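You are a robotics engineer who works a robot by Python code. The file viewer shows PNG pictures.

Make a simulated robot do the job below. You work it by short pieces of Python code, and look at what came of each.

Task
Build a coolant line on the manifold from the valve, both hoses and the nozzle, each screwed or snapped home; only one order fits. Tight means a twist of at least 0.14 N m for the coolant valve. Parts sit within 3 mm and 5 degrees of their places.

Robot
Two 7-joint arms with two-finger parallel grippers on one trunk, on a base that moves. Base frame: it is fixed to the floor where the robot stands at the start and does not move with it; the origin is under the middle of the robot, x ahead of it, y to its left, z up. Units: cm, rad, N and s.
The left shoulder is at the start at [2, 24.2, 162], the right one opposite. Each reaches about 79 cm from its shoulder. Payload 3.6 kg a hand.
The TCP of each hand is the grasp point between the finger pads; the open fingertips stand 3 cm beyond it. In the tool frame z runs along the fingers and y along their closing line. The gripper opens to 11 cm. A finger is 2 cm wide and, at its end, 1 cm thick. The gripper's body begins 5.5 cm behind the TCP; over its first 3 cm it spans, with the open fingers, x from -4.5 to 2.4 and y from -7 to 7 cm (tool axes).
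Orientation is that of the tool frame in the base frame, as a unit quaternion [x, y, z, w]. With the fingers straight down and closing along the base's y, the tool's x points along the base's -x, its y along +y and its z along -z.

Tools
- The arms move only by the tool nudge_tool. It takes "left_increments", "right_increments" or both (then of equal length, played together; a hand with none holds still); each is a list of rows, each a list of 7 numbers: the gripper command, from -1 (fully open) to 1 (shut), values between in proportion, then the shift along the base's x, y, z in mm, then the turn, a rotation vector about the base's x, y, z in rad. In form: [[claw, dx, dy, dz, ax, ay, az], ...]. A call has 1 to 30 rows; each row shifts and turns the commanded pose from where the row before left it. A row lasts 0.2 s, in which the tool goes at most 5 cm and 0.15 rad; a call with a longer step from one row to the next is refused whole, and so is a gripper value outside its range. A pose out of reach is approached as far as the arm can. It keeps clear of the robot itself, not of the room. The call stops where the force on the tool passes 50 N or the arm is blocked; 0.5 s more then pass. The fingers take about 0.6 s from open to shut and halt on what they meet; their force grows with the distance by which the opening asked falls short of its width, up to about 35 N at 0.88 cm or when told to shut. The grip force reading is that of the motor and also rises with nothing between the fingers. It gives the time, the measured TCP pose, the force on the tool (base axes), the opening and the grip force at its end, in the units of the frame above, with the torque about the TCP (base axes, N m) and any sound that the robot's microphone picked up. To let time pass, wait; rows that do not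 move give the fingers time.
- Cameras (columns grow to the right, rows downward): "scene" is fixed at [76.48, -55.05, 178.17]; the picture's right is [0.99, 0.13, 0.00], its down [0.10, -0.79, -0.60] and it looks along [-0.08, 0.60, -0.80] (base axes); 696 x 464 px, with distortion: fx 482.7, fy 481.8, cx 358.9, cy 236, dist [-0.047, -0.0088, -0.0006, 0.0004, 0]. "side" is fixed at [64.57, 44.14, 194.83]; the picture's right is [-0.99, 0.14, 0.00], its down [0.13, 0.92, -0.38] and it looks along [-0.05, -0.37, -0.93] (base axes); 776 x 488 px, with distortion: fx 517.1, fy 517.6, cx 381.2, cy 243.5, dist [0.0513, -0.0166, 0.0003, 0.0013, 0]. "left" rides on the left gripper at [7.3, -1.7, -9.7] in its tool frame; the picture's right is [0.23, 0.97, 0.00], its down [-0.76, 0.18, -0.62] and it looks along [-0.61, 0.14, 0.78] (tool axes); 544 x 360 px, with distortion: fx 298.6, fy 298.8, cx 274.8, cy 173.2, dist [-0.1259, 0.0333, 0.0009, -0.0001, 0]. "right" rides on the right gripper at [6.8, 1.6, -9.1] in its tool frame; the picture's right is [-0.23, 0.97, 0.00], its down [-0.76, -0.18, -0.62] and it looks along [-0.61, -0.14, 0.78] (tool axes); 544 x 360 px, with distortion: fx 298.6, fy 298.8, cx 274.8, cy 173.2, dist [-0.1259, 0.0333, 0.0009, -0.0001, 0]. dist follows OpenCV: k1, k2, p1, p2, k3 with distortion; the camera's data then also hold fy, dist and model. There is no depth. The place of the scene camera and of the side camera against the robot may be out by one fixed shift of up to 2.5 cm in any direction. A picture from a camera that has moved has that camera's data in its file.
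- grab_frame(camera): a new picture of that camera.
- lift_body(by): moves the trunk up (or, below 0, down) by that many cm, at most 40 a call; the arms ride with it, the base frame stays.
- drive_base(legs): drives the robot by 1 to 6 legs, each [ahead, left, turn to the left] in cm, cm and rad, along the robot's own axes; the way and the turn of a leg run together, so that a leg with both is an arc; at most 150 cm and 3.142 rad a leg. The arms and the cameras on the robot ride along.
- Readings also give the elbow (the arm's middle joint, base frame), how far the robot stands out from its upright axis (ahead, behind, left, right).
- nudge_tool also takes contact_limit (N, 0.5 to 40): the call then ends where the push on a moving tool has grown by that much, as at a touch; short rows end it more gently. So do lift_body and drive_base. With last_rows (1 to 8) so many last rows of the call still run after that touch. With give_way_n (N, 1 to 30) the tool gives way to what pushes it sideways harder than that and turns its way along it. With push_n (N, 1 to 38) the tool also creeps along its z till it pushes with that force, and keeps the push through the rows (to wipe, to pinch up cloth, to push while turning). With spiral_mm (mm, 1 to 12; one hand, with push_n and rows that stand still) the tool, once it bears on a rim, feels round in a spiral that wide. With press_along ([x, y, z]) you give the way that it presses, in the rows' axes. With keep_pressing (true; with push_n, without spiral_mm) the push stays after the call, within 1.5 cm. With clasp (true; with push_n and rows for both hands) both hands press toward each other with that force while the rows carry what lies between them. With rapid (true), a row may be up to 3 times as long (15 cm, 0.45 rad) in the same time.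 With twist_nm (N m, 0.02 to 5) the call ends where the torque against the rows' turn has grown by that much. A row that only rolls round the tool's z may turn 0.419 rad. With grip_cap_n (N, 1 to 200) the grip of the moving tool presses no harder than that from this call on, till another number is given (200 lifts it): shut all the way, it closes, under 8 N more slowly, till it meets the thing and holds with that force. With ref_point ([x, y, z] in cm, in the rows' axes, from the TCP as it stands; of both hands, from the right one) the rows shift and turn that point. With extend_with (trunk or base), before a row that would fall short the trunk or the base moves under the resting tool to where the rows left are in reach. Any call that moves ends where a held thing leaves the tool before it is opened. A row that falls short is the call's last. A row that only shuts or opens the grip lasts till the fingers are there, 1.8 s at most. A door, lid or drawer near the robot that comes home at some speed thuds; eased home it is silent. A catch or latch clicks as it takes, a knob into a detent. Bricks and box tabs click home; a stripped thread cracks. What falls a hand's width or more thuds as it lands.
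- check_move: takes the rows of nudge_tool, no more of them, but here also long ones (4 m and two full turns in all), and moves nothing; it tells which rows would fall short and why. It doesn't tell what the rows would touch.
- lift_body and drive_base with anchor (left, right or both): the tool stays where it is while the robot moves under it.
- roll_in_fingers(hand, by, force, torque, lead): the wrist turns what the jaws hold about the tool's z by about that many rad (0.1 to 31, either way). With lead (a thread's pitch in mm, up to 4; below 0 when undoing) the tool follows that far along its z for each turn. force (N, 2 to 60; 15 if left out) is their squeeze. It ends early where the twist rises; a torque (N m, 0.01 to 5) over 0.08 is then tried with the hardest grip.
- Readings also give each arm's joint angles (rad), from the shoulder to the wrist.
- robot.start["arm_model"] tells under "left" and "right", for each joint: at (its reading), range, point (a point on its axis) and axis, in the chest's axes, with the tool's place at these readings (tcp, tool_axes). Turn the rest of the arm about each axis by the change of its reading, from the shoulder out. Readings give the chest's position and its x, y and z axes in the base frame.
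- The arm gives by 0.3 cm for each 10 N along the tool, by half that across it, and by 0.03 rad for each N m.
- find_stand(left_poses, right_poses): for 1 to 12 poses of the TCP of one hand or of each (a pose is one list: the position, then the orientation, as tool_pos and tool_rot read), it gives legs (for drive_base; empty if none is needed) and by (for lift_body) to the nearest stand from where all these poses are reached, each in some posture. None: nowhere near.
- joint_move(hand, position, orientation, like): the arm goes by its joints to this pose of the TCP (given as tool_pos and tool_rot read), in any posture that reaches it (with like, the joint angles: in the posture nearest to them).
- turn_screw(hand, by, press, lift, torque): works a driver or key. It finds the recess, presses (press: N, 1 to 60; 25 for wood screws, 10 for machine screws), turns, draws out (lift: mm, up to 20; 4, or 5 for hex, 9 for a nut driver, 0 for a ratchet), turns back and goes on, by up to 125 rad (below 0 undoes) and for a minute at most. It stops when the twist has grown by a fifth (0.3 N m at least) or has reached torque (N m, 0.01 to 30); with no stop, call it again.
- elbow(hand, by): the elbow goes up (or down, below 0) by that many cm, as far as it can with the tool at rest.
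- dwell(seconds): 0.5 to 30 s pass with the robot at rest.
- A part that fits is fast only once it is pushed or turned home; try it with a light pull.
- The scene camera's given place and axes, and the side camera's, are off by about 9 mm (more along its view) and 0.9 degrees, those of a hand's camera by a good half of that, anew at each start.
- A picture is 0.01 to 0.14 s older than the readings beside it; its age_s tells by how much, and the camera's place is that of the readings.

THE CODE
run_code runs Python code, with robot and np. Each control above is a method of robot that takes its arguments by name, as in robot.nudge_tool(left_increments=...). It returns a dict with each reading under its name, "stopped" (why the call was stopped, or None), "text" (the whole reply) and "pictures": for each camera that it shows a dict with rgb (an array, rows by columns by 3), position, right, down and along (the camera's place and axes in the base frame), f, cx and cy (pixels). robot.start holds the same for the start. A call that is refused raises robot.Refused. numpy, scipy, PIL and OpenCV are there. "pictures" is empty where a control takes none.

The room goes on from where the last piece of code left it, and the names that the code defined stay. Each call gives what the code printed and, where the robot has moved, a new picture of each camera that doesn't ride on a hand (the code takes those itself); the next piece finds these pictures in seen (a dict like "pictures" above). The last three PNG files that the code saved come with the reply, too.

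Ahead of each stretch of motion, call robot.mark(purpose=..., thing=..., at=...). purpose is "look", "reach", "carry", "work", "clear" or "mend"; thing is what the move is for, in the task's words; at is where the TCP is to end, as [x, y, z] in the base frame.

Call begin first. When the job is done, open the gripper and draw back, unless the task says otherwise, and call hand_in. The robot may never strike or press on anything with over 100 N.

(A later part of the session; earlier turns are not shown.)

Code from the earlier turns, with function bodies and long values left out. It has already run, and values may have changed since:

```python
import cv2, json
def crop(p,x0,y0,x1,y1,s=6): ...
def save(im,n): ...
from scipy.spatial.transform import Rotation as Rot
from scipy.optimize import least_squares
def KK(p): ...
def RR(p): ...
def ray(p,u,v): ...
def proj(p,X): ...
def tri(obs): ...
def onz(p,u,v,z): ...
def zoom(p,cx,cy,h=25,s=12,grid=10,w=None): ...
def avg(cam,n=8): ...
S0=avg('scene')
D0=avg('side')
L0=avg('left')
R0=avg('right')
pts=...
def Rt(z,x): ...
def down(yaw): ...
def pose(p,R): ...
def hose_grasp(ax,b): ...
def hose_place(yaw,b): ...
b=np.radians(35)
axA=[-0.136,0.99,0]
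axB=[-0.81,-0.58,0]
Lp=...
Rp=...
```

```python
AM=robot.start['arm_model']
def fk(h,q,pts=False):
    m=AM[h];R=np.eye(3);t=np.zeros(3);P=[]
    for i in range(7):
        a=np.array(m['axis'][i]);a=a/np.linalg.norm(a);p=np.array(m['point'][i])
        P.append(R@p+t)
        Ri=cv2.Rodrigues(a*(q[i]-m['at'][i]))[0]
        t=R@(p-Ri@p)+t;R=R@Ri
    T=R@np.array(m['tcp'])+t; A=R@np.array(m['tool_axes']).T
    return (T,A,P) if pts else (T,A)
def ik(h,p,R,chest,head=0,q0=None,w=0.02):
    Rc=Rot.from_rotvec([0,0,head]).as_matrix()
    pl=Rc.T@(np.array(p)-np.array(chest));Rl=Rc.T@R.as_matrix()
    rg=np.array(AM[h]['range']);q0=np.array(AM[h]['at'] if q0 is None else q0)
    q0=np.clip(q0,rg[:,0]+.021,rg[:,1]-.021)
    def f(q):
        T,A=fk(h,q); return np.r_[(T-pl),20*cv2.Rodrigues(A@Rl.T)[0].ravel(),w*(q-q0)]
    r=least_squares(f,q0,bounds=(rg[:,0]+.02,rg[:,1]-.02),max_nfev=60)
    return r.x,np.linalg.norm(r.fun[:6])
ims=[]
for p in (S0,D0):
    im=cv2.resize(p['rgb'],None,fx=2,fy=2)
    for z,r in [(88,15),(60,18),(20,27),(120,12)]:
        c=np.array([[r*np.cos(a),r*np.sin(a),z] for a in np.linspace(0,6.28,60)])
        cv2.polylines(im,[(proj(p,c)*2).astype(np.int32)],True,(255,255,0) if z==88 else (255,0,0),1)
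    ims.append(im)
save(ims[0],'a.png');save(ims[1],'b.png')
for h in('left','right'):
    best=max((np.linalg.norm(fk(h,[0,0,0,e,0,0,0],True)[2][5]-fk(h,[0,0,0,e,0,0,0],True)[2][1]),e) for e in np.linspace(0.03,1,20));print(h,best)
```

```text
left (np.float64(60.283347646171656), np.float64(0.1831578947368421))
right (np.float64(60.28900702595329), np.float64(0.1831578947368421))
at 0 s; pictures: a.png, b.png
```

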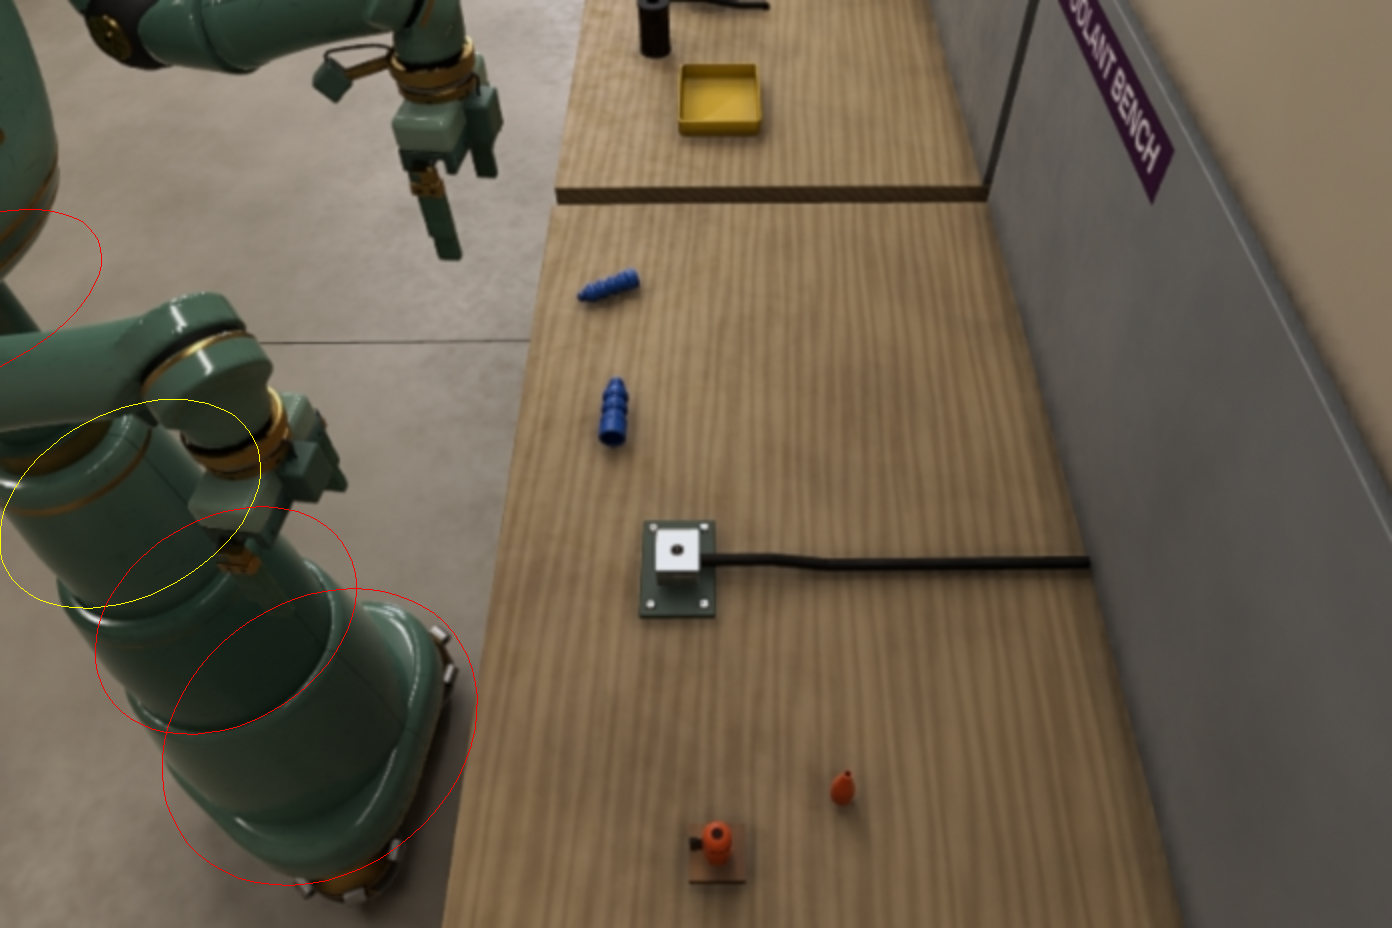

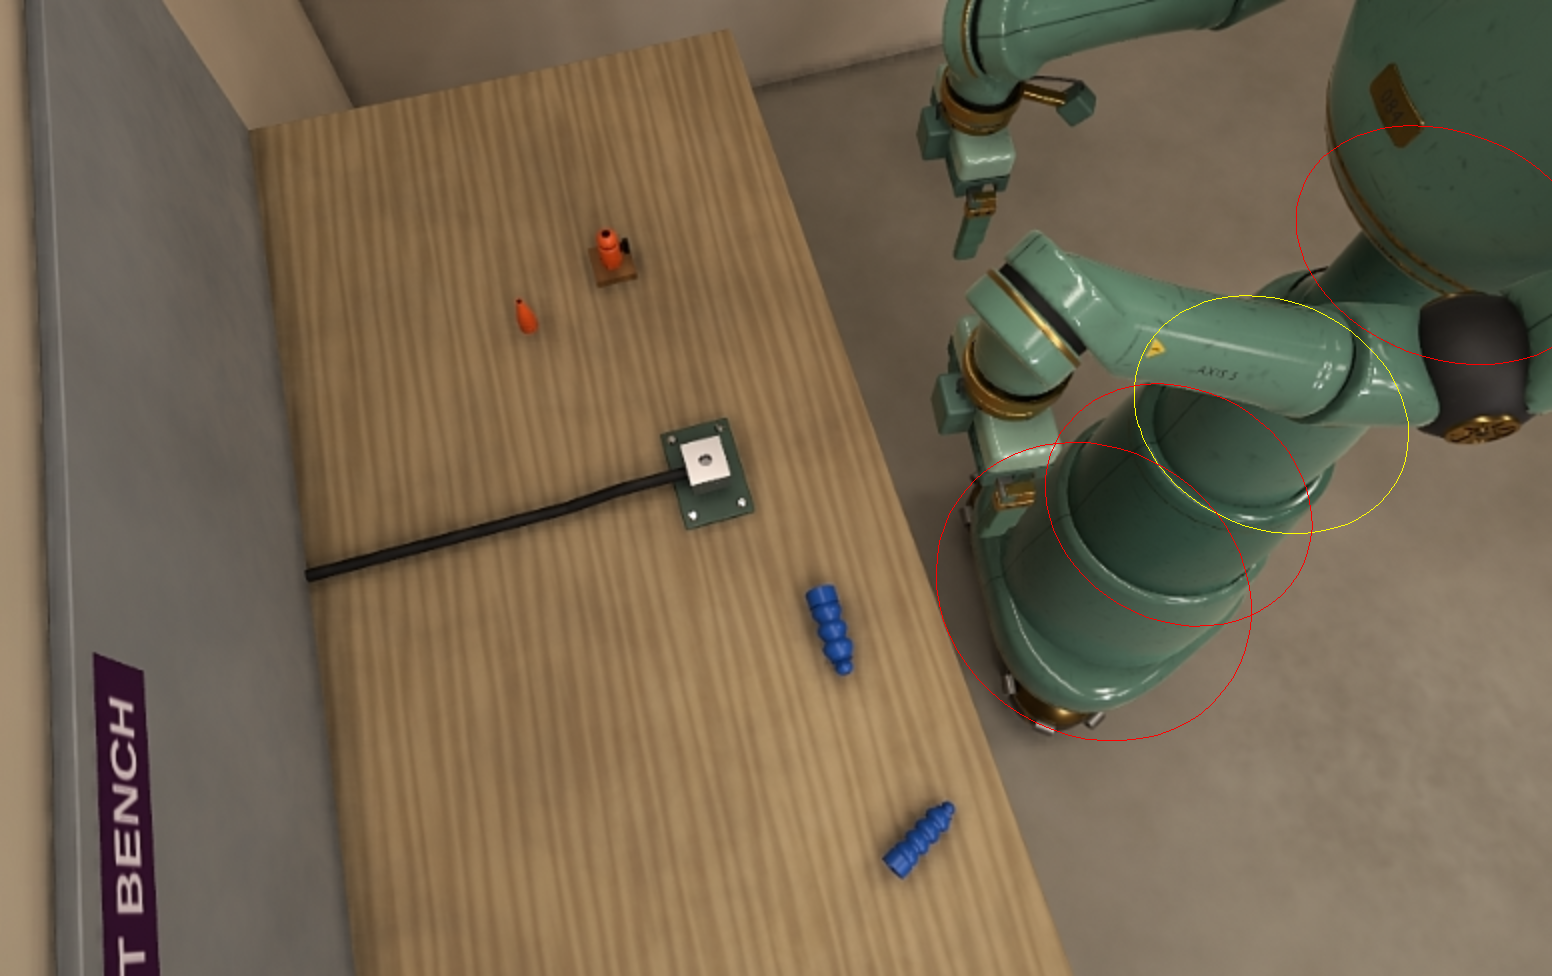

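```python
from scipy.spatial.transform import Slerp
def sim(h,seq,chest,head,q0=None,verbose=True):
    q=np.array(AM[h]['at'] if q0 is None else q0)
    T,A=fk(h,q);Rc=Rot.from_rotvec([0,0,head])
    p=Rc.apply(T)+chest;R=Rc*Rot.from_matrix(A)
    for name,p1,R1 in seq:
        sl=Slerp([0,1],Rot.concatenate([R,R1]));em=0
        for t in np.linspace(0,1,9)[1:]:
            q,e=ik(h,p+(np.array(p1)-p)*t,sl(t),chest,head,q,w=0.2);em=max(em,e)
        p=np.array(p1,float);R=R1
        if verbose: print(h,name,q.round(2),'err',round(em,2),round(e,2),'elbow',(Rc.apply(fk(h,q,True)[2][3])+chest).round(0))
b=np.radians(30)
for chest,head in [((23,-3,139),0.4),((24,-2,137),0.3)]:
    print(chest,head)
    sim('left',[('A',[54,19,91.7],hose_grasp(axA,b)),('pA',[63,-1,100],hose_place(-0.3,b)),('B',[48.5,39.5,91.7],hose_grasp(axB,b)),('pB',[63,-1,108],hose_place(-0.3,b))],np.array(chest),head)
    sim('right',[('v',[72.7,-30.6,94],down(0.13)),('m',[64.7,-1.3,97],down(0.13)),('n',[83.5,-23.6,92],down(0)),('pn',[64.7,-1.3,118],down(0.5))],np.array(chest),head)
```

```text
(23, -3, 139) 0.4
left A [ 0.22 -0.38  0.26  1.43  0.85 -2.23  1.97] err 0.0 0.0 elbow [ 28.  14. 111.]
left pA [ 0.28  0.04 -1.12  1.58 -0.06 -0.87  0.88] err 0.0 0.0 elbow [ 25.  23. 109.]
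left B [ 1.1   0.86 -2.05  1.78  0.59 -1.08 -0.98] err 0.0 0.0 elbow [ 25.  48. 128.]
left pB [ 0.44  0.07 -1.19  1.81  0.17 -1.19  1.02] err 0.0 0.0 elbow [ 29.  25. 111.]
right v [ 0.13  0.27  0.38  1.56  1.   -2.22  0.68] err 0.0 0.0 elbow [ 44. -31. 110.]
right m [ 0.2  -0.26 -0.05  1.67  0.65 -2.39  1.2 ] err 0.0 0.0 elbow [ 39. -14. 110.]
right n [ 0.57  0.3   0.13  0.89  0.75 -1.82  0.68] err 0.0 0.0 elbow [ 55. -26. 116.]
right pn [ 0.3  -0.38 -0.12  2.09  0.78 -2.84  1.04] err 8.17 8.17 elbow [ 40.  -9. 112.]
(24, -2, 137) 0.3
left A [ 0.13 -0.38  0.28  1.65  0.98 -2.38  2.11] err 0.0 0.0 elbow [ 28.  13. 108.]
left pA [ 0.29  0.11 -1.14  1.73 -0.06 -1.04  1.05] err 0.0 0.0 elbow [ 28.  25. 107.]
left B [ 1.01  1.04 -1.94  1.96  0.57 -1.21 -0.92] err 0.0 0.0 elbow [ 25.  50. 126.]
left pB [ 0.44  0.13 -1.19  1.93  0.18 -1.36  1.14] err 0.0 0.0 elbow [ 32.  27. 109.]
right v [ 0.22  0.22  0.33  1.56  1.   -2.33  0.69] err 0.0 0.0 elbow [ 44. -29. 108.]
right m [ 0.22 -0.32 -0.1   1.67  0.65 -2.47  1.2 ] err 0.0 0.0 elbow [ 39. -12. 109.]
right n [ 0.64  0.25  0.06  0.88  0.76 -1.87  0.69] err 0.0 0.0 elbow [ 55. -26. 115.]
right pn [ 0.31 -0.38 -0.22  2.08  0.82 -2.84  1.06] err 9.27 9.27 elbow [ 40.  -9. 111.]
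at 0 s; pictures: none, as the robot has not moved
```

```python
ST=dict(robot.start)
def upd(r,show=None):
    ST.update({k:v for k,v in r.items() if k!='pictures'})
    if show:
        for l in r['text'].split('\n'):
            o='left' if show=='right' else 'right' if show=='left' else 'zzz'
            if not l.startswith(o) and not l.startswith(('chest axes','stands','trunk')): print(l)
    return r
V={}
def snap(name,cams=('left','right'),n=6):
    for c in cams:
        p=avg(c,n)
        for h in('left','right'):
            p[h+'_p']=np.array(ST[h+'_tool_pos']);p[h+'_R']=Rot.from_quat(ST[h+'_tool_rot']);p[h+'_w']=ST[h+'_width']
        p['cam']=c;V[{'left':'L','right':'R','scene':'S','side':'D'}[c]+name]=p
ALL=('left','right','scene','side')
snap('0',ALL)
robot.mark(purpose='reach',thing='coolant valve',at=[60.7,-5.4,112.2])
r=upd(robot.drive_base(legs=[[19.4,-4.85,0.3]]),'all')
snap('1',ALL)
save(cv2.resize(np.vstack([V['L1']['rgb'],V['R1']['rgb']]),None,fx=2,fy=2,interpolation=cv2.INTER_CUBIC),'a.png')
```

```text
time_s: 3.5
left_tool_pos: [58.26, 26.02, 121.89]
left_tool_rot: [-0.146, 0.989, 0.0, -0.001]
left_wrist_force: [0.4, -0.1, -0.4]
left_wrist_torque: [0.02, 0.03, 0.02]
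left_width: 10.99
left_grip_force: 0.0
left_joint angles: [0.408, -0.108, -0.148, 1.471, 0.887, -2.424, 1.093]
left_elbow: [30.16, 22.44, 134.79]
right_tool_pos: [60.83, -5.79, 112.17]
right_tool_rot: [-0.146, 0.989, 0.0, -0.001]
right_wrist_force: [-0.1, -0.7, 0.0]
right_wrist_torque: [-0.02, 0.0, -0.02]
right_width: 10.98
right_grip_force: 0.0
right_joint angles: [0.173, -0.014, -0.26, 1.482, 0.707, -2.028, 0.937]
right_elbow: [35.92, -20.89, 131.77]
robot x, y, heading: [19.86, -2.02, 0.293]
chest position: [19.94, -1.9, 161.81]
at 4 s; pictures: scene, side, a.png
```

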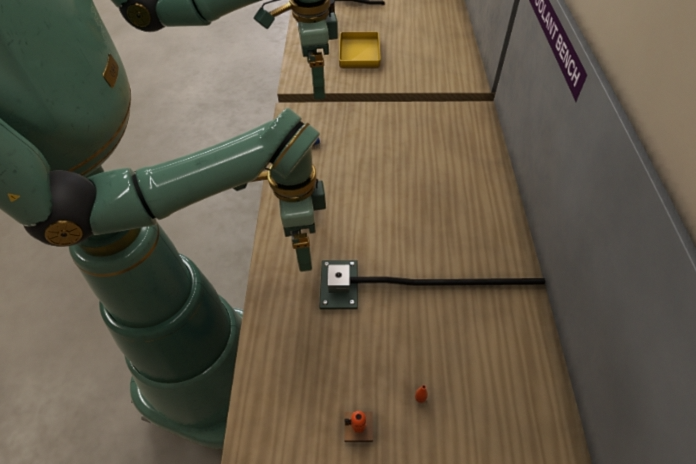

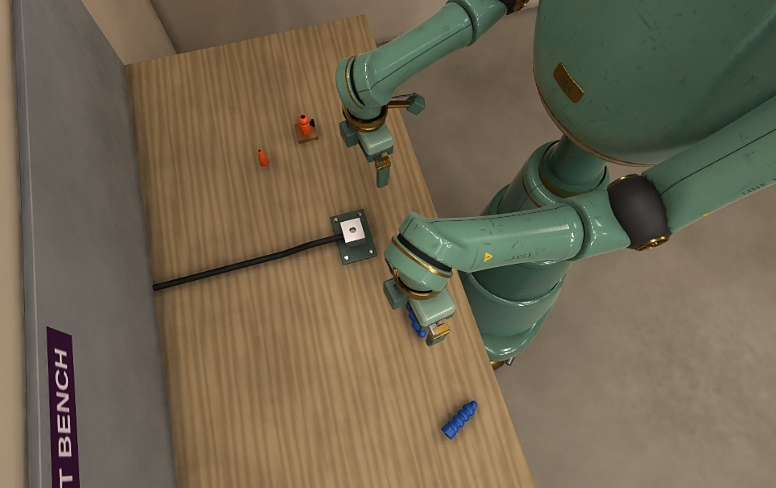

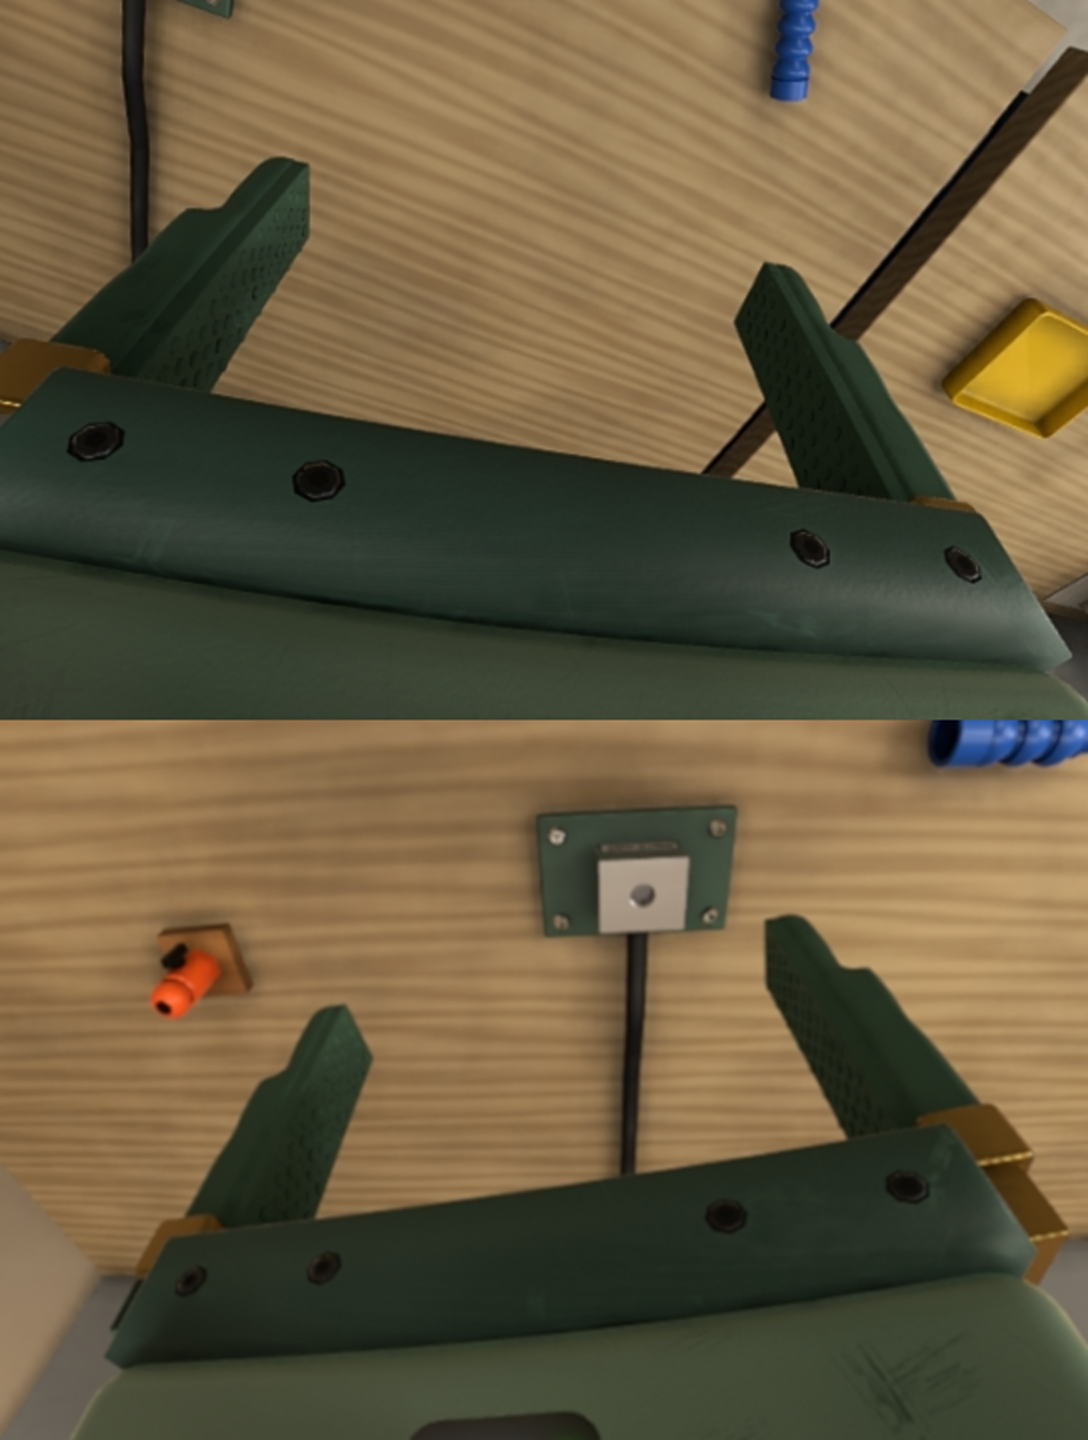

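```python
robot.mark(purpose='reach',thing='coolant valve',at=[60.8,-5.8,112.2])
r=upd(robot.lift_body(by=-21,anchor='right'),'all')
snap('2',ALL)
save(cv2.resize(np.vstack([V['L2']['rgb'],V['R2']['rgb']]),None,fx=2,fy=2,interpolation=cv2.INTER_CUBIC),'a.png')
save(np.hstack([zoom(V['R1'],319,75,40,9,w=55),zoom(V['R1'],100,125,40,9,w=32)]),'b.png')
def br(im,g=0.55): return (255*(im/255.)**g).astype(np.uint8)
save(br(np.vstack([np.hstack([zoom(V['R1'],170,162,35,10),zoom(V['R1'],398,120,35,10)]),np.hstack([zoom(V['L1'],140,102,35,10),zoom(V['L1'],385,152,35,10)])])),'c.png')
```

```text
time_s: 4.8
left_tool_pos: [58.26, 25.95, 117.28]
left_tool_rot: [-0.146, 0.989, 0.0, 0.0]
left_wrist_force: [-0.2, 0.0, -0.1]
left_wrist_torque: [-0.02, -0.04, -0.05]
left_width: 10.99
left_grip_force: 0.0
left_joint angles: [0.408, -0.108, -0.147, 1.473, 0.887, -2.426, 1.093]
left_elbow: [30.08, 22.65, 129.91]
right_tool_pos: [60.76, -5.82, 112.17]
right_tool_rot: [-0.146, 0.989, 0.001, 0.0]
right_wrist_force: [0.6, 0.1, 0.4]
right_wrist_torque: [0.02, -0.02, -0.02]
right_width: 10.98
right_grip_force: 0.1
right_joint angles: [0.164, -0.089, -0.18, 1.639, 0.771, -2.283, 1.009]
right_elbow: [35.38, -19.02, 126.97]
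right hand out of reach, approached as far as the arm can: row 1
robot x, y, heading: [19.84, -2.02, 0.293]
chest position: [19.84, -1.82, 157.24]
at 5 s; pictures: scene, side, a.png, b.png, c.png
```

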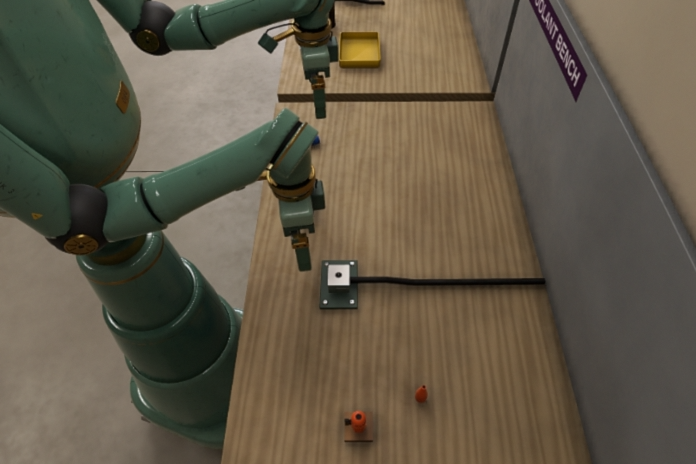

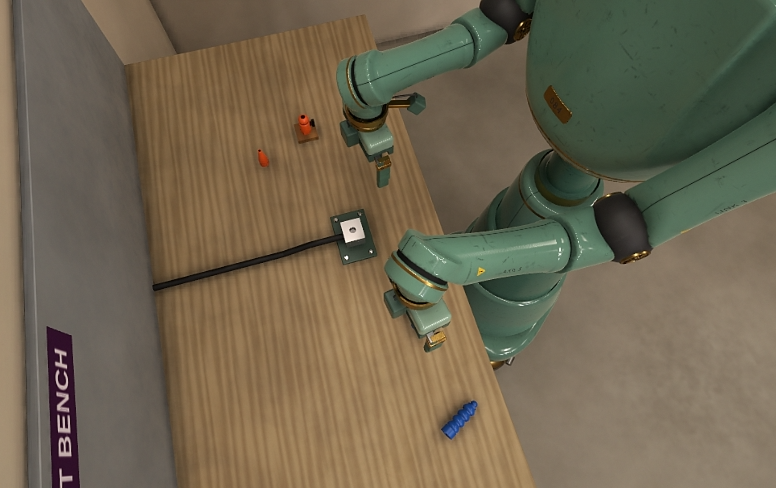

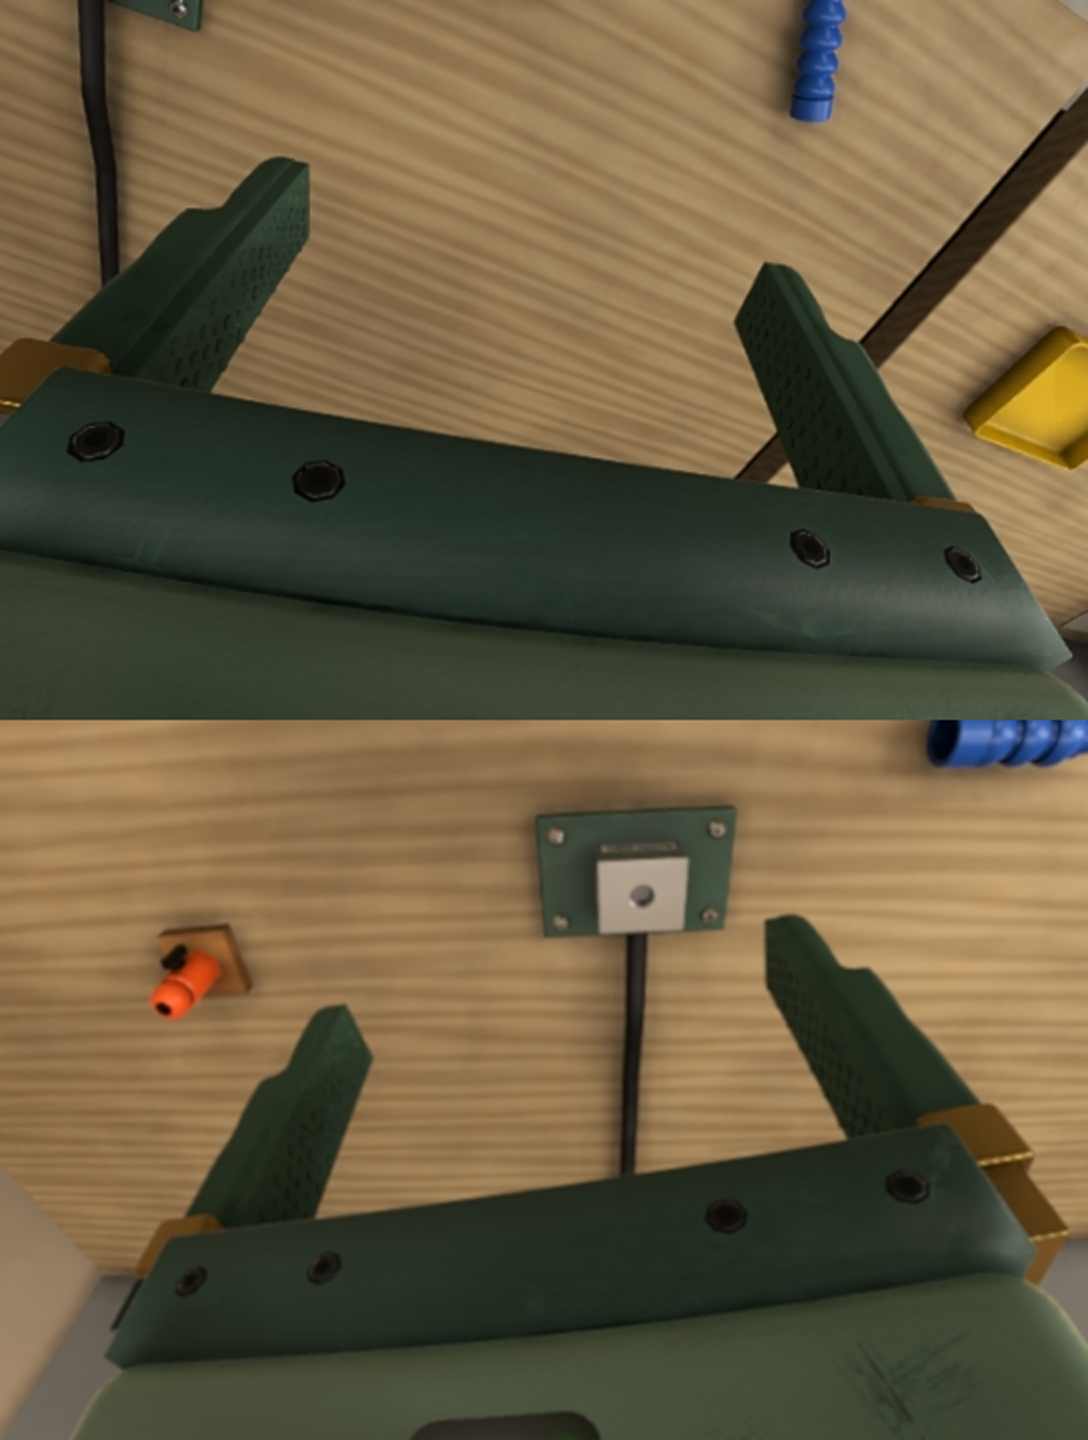

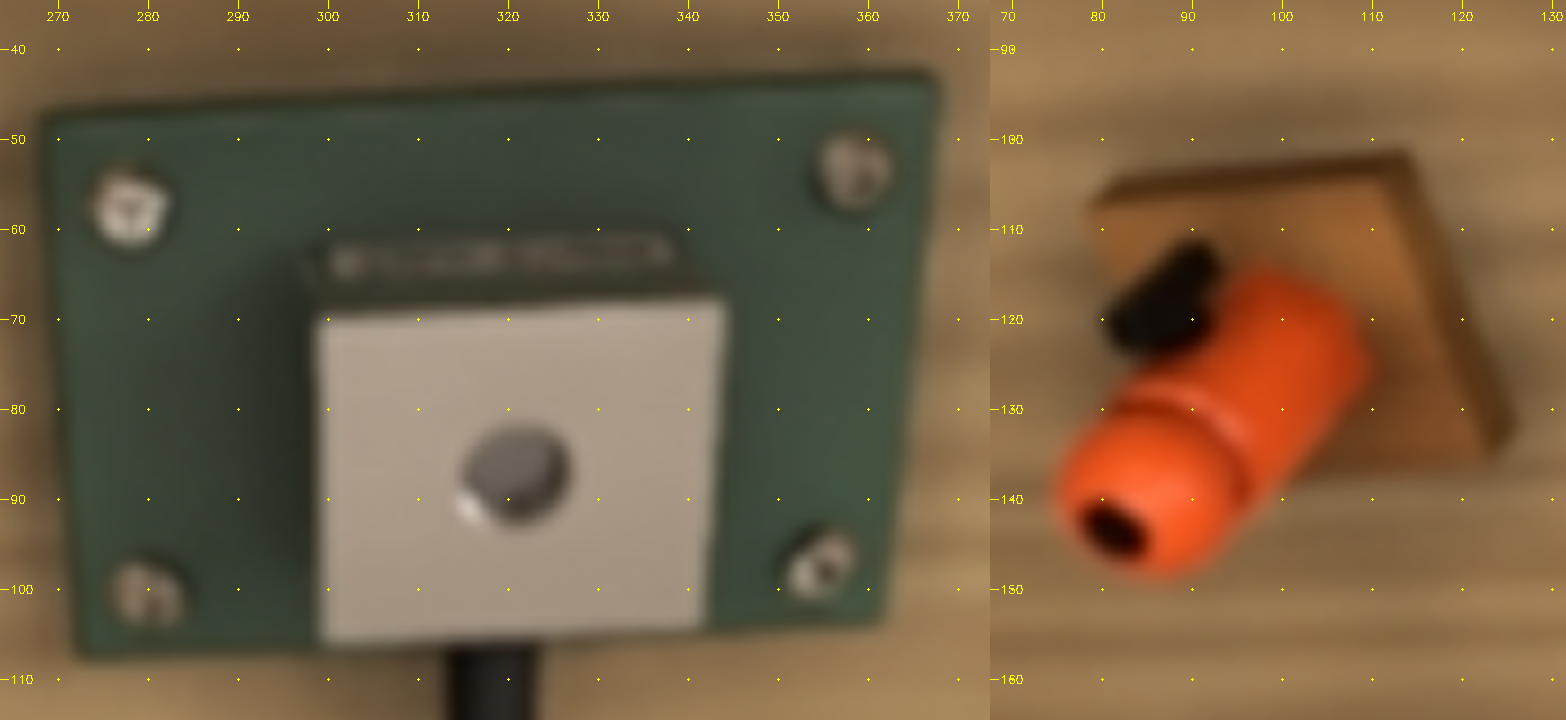

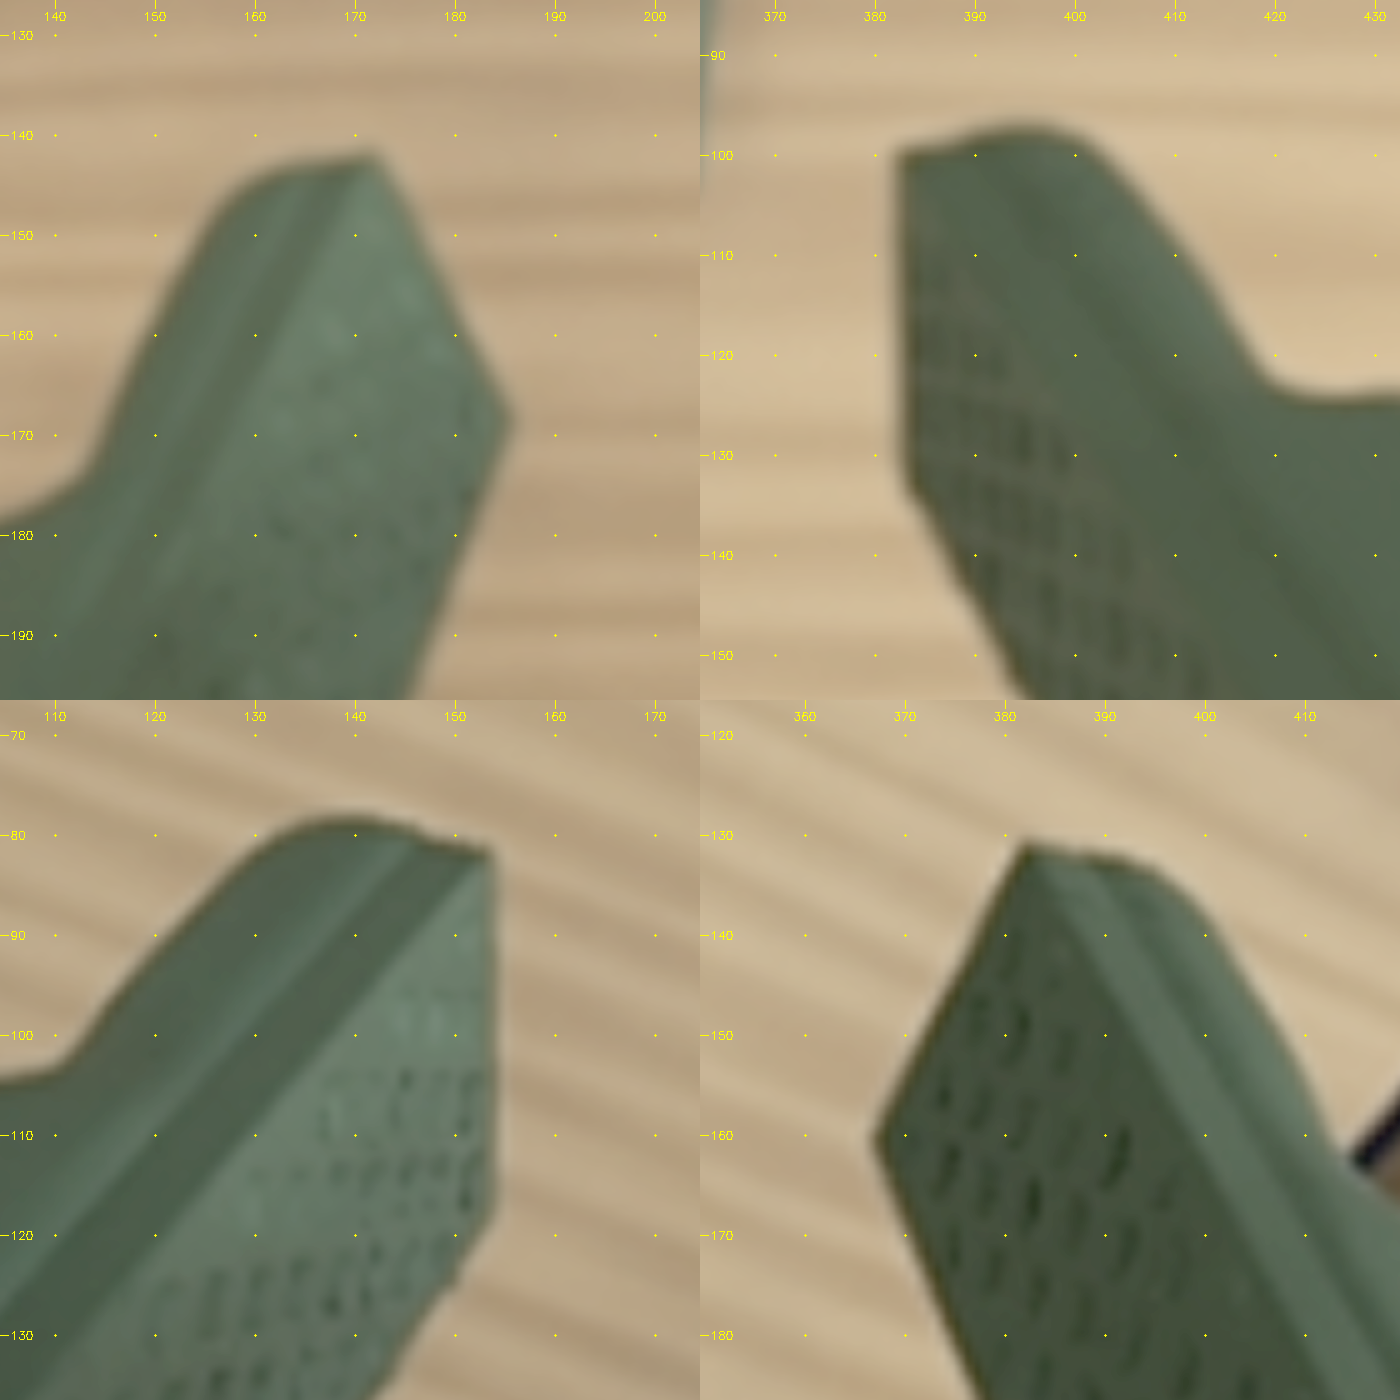

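```python
OBS=[] # (view, name, u, v, sigma)
def ob(view,s=0.4,**kw):
    global OBS
    OBS=[o for o in OBS if not(o[0]==view and o[1] in kw)]
    for k,(u,v) in kw.items(): OBS.append((view,k,u,v,s))
for k,o in pts.items():
    for vw,oo in zip(('S0','D0','L0'),o): ob(vw,1.2 if k[0] in 'AB' else 0.6 if k[0]=='s' else 0.3,**{k:oo[1:]})
ob('R1',0.4,hole=(321,87.5),c4=(298.7,69.6),c1=(344.3,67.6),c2=(341.8,104.6),c3=(299.1,106.3),valve=(81.4,143.5))
ob('R1',0.7,s4=(277.8,57.7),s1=(358.3,53.7),s2=(354.6,97.5),s3=(279.8,100.7))
ob('R0',0.5,hole=(409.8,201.6),c4=(392.9,195.5))
ob('R0',0.8,s4=(372.3,183.4),s3=(376.5,206.8))
ob('L0',0.4,c1=(162.3,115.4),c2=(164.9,139.1))
ob('L0',0.8,s1=(180.6,104.3),s2=(183.1,134))
TOBS=[] # (view, hand, point in tool, u, v, sigma)
for vw,h,w,uv in [('R1','right',5.49,[(172.2,141.0),(186.2,168.3),(381.7,99.3),(382.6,133.2)]),('L1','left',5.495,[(154.0,81.3),(154.2,118),(381.7,130.2),(366.4,160.3)])]:
    for X,(u,v) in zip([(1,-w,3),(-1,-w,3),(1,w,3),(-1,w,3)],uv):
        TOBS.append((vw,h,np.array(X,float),u,v,0.5))
        p=V[vw];print(vw,X,proj(p,p[h+'_p']+p[h+'_R'].apply(X))[0]-(u,v))
for k in V:
    p=V[k]
    if p['cam'] in('left','right'):
        h=p['cam'];print(k,p[h+'_R'].inv().apply(p['position']-p[h+'_p']),p[h+'_R'].inv().apply(p['along']))
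CAL={c:np.zeros(6) for c in ALL};PV={};X3={}
def cor(p,d=None,e=None):
    d=CAL[p['cam']] if d is None else d
    q=dict(p);M=RR(p);pos=np.array(p['position'])+M.T@d[:3];M=cv2.Rodrigues(np.array(d[3:]))[0]@M
    if e is not None:
        h=p['cam'];E=cv2.Rodrigues(np.array(e[3:]))[0];pos=p[h+'_p']+e[:3]+E@(pos-p[h+'_p']);M=M@E.T
    q['position']=pos;q['right'],q['down'],q['along']=M;return q
def C(k): return cor(V[k],None,PV.get(k))
def BA(verbose=True):
    names=sorted({o[1] for o in OBS if sum(1 for q in OBS if q[1]==o[1])>1});O=[o for o in OBS if o[1] in names]
    views=sorted({o[0] for o in O});hv=[v for v in views if v[0] in 'LR']
    x0=np.concatenate([np.concatenate([CAL[c] for c in ALL]),np.zeros(6*len(hv)),np.concatenate([tri([(C(o[0]),o[2],o[3]) for o in O if o[1]==n])[0] for n in names]),[0,0]])
    def un(x):
        return {c:x[6*i:6*i+6] for i,c in enumerate(ALL)},{v:x[24+6*i:30+6*i] for i,v in enumerate(hv)},{n:x[24+6*len(hv)+3*i:27+6*len(hv)+3*i] for i,n in enumerate(names)}
    def f(x,rep=False):
        cal,pv,X=un(x);res=[]
        for v in views:
            c=cor(V[v],cal[V[v]['cam']],pv.get(v));oo=[o for o in O if o[0]==v]
            e=proj(c,[X[o[1]] for o in oo])-np.array([o[2:4] for o in oo]);res.append((e/np.array([[o[4]] for o in oo])).ravel())
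            if rep:
                for o,ee in zip(oo,e):
                    if np.linalg.norm(ee)>2*o[4]: print('big',o,ee)
        for v,h,Xt,u,vv,s in TOBS:
            p=V[v];e=proj(cor(p,cal[p['cam']]),p[h+'_p']+p[h+'_R'].apply(Xt*[1+x[-1],1,1]+[0,0,x[-2]]))[0]-(u,vv);res.append(e/s)
            if rep and np.linalg.norm(e)>2*s: print('bigT',v,Xt,e)
        for c in ALL: res.append(cal[c]/(np.array([.4,.4,.5,.008,.008,.008]) if c in('left','right') else np.array([1.5,1.5,1.8,.015,.015,.015])))
        for v in hv: res.append(pv[v]/np.array([.05,.05,.05,.0015,.0015,.0015]))
        res.append(x[-2:]/0.05)
        res.append(np.array([X[k][2]-X['hole'][2] for k in('c1','c2','c3','c4')])/0.03)
        res.append((np.mean([X[k] for k in('c1','c2','c3','c4')],0)-X['hole'])/0.03)
        return np.concatenate(res)
    r=least_squares(f,x0,loss='soft_l1',f_scale=2,x_scale='jac');cal,pv,X=un(r.x);f(r.x,True)
    CAL.update(cal);PV.update(pv);X3.update(X)
    sd=np.sqrt(np.diag(np.linalg.inv(r.jac.T@r.jac)));scal,_,sX=un(sd)
    if verbose:
        print('cost',r.cost,len(r.fun)-len(x0),r.x[-2:])
        for c in ALL: print(c,cal[c],scal[c])
        for n in names: print(n,X[n],sX[n])
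BA()
```

```text
R1 (1, -5.49, 3) [-11.667  -4.072]
R1 (-1, -5.49, 3) [-8.624  0.771]
R1 (1, 5.49, 3) [ 14.068 -11.184]
R1 (-1, 5.49, 3) [12.873 -5.694]
L1 (1, -5.495, 3) [6.987 7.332]
L1 (-1, -5.495, 3) [6.379 7.891]
L1 (1, 5.495, 3) [1.574 5.291]
L1 (-1, 5.495, 3) [0.974 5.819]
L0 [ 7.27  -1.78  -9.755] [-0.609  0.142  0.781]
R0 [ 6.86   1.588 -8.997] [-0.607 -0.143  0.782]
L1 [ 7.287 -1.616 -9.796] [-0.606  0.142  0.782]
R1 [ 6.951  1.5   -9.056] [-0.607 -0.14   0.782]
L2 [ 7.307 -1.68  -9.77 ] [-0.607  0.141  0.782]
R2 [ 6.992  1.659 -9.099] [-0.608 -0.142  0.781]
cost 15.764643659969828 82 [ 0.004 -0.043]
left [ 0.096  0.227  0.365  0.003 -0.006  0.002] [0.07  0.07  0.052 0.004 0.004 0.002]
right [ 0.098 -0.05  -1.673  0.002  0.004  0.007] [0.094 0.091 0.056 0.005 0.005 0.002]
scene [ 0.475  0.162  2.741  0.006 -0.003 -0.003] [0.819 0.737 0.743 0.007 0.008 0.007]
side [-0.794  1.526  0.078  0.005  0.003 -0.003] [1.032 0.948 0.717 0.008 0.009 0.005]
Aball [54.375 23.894 87.47 ] [0.207 0.232 0.507]
Asock [55.515 15.403 87.475] [0.2   0.191 0.469]
Bball [46.866 39.1   87.152] [0.204 0.371 0.591]
Bsock [53.28  43.768 86.989] [0.231 0.404 0.578]
c1 [63.168  1.91  89.745] [0.141 0.113 0.282]
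c2 [67.599  2.48  89.757] [0.162 0.119 0.283]
c3 [68.27  -2.582 89.75 ] [0.164 0.124 0.282]
c4 [63.821 -3.117 89.742] [0.143 0.116 0.28 ]
hole [65.707 -0.337 89.749] [0.151 0.115 0.281]
noz [ 84.494 -22.653  91.166] [0.272 0.259 0.306]
s1 [62.276  4.028 86.744] [0.158 0.132 0.343]
s2 [67.859  4.787 86.828] [0.185 0.14  0.35 ]
s3 [69.119 -4.786 86.697] [0.185 0.15  0.334]
s4 [63.568 -5.453 86.656] [0.159 0.141 0.319]
valve [ 73.656 -29.653  92.298] [0.202 0.29  0.259]
at 5 s; pictures: none, as the robot has not moved
```

```python
robot.mark(purpose='reach',thing='coolant valve',at=[60.8,-5.8,99.2])
r=upd(robot.lift_body(by=-13),'all')
snap('3',ALL)
save(cv2.resize(np.vstack([V['L3']['rgb'],V['R3']['rgb']]),None,fx=2,fy=2,interpolation=cv2.INTER_CUBIC),'a.png')
u=proj(C('R3'),X3['hole'])[0];print(u,proj(C('R3'),[X3[k] for k in('c1','c2','c3','c4','s1','s2','s3','s4')]))
save(zoom(V['R3'],u[0],u[1]-15,60,8,w=95),'b.png')
```

```text
time_s: 6.9
left_tool_pos: [58.05, 25.97, 104.33]
left_tool_rot: [-0.146, 0.989, 0.0, 0.0]
left_wrist_force: [0.2, 0.7, 0.3]
left_wrist_torque: [0.0, 0.01, 0.01]
left_width: 10.99
left_grip_force: 0.0
left_joint angles: [0.405, -0.117, -0.14, 1.497, 0.885, -2.443, 1.096]
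left_elbow: [30.14, 22.22, 116.55]
right_tool_pos: [60.72, -5.81, 99.21]
right_tool_rot: [-0.146, 0.989, 0.0, 0.0]
right_wrist_force: [-0.6, 0.2, -0.2]
right_wrist_torque: [-0.01, -0.02, -0.01]
right_width: 10.98
right_grip_force: 0.1
right_joint angles: [0.164, -0.091, -0.18, 1.655, 0.771, -2.29, 1.012]
right_elbow: [35.34, -18.77, 114.13]
robot x, y, heading: [19.84, -2.02, 0.293]
chest position: [20.17, -1.76, 144.34]
[338.154 151.048] [[373.083 125.704]
 [365.914 171.463]
 [306.512 174.083]
 [307.284 128.376]
 [390.808 100.671]
 [381.506 155.918]
 [279.857 159.589]
 [277.114 105.511]]
at 7 s; pictures: scene, side, a.png, b.png
```

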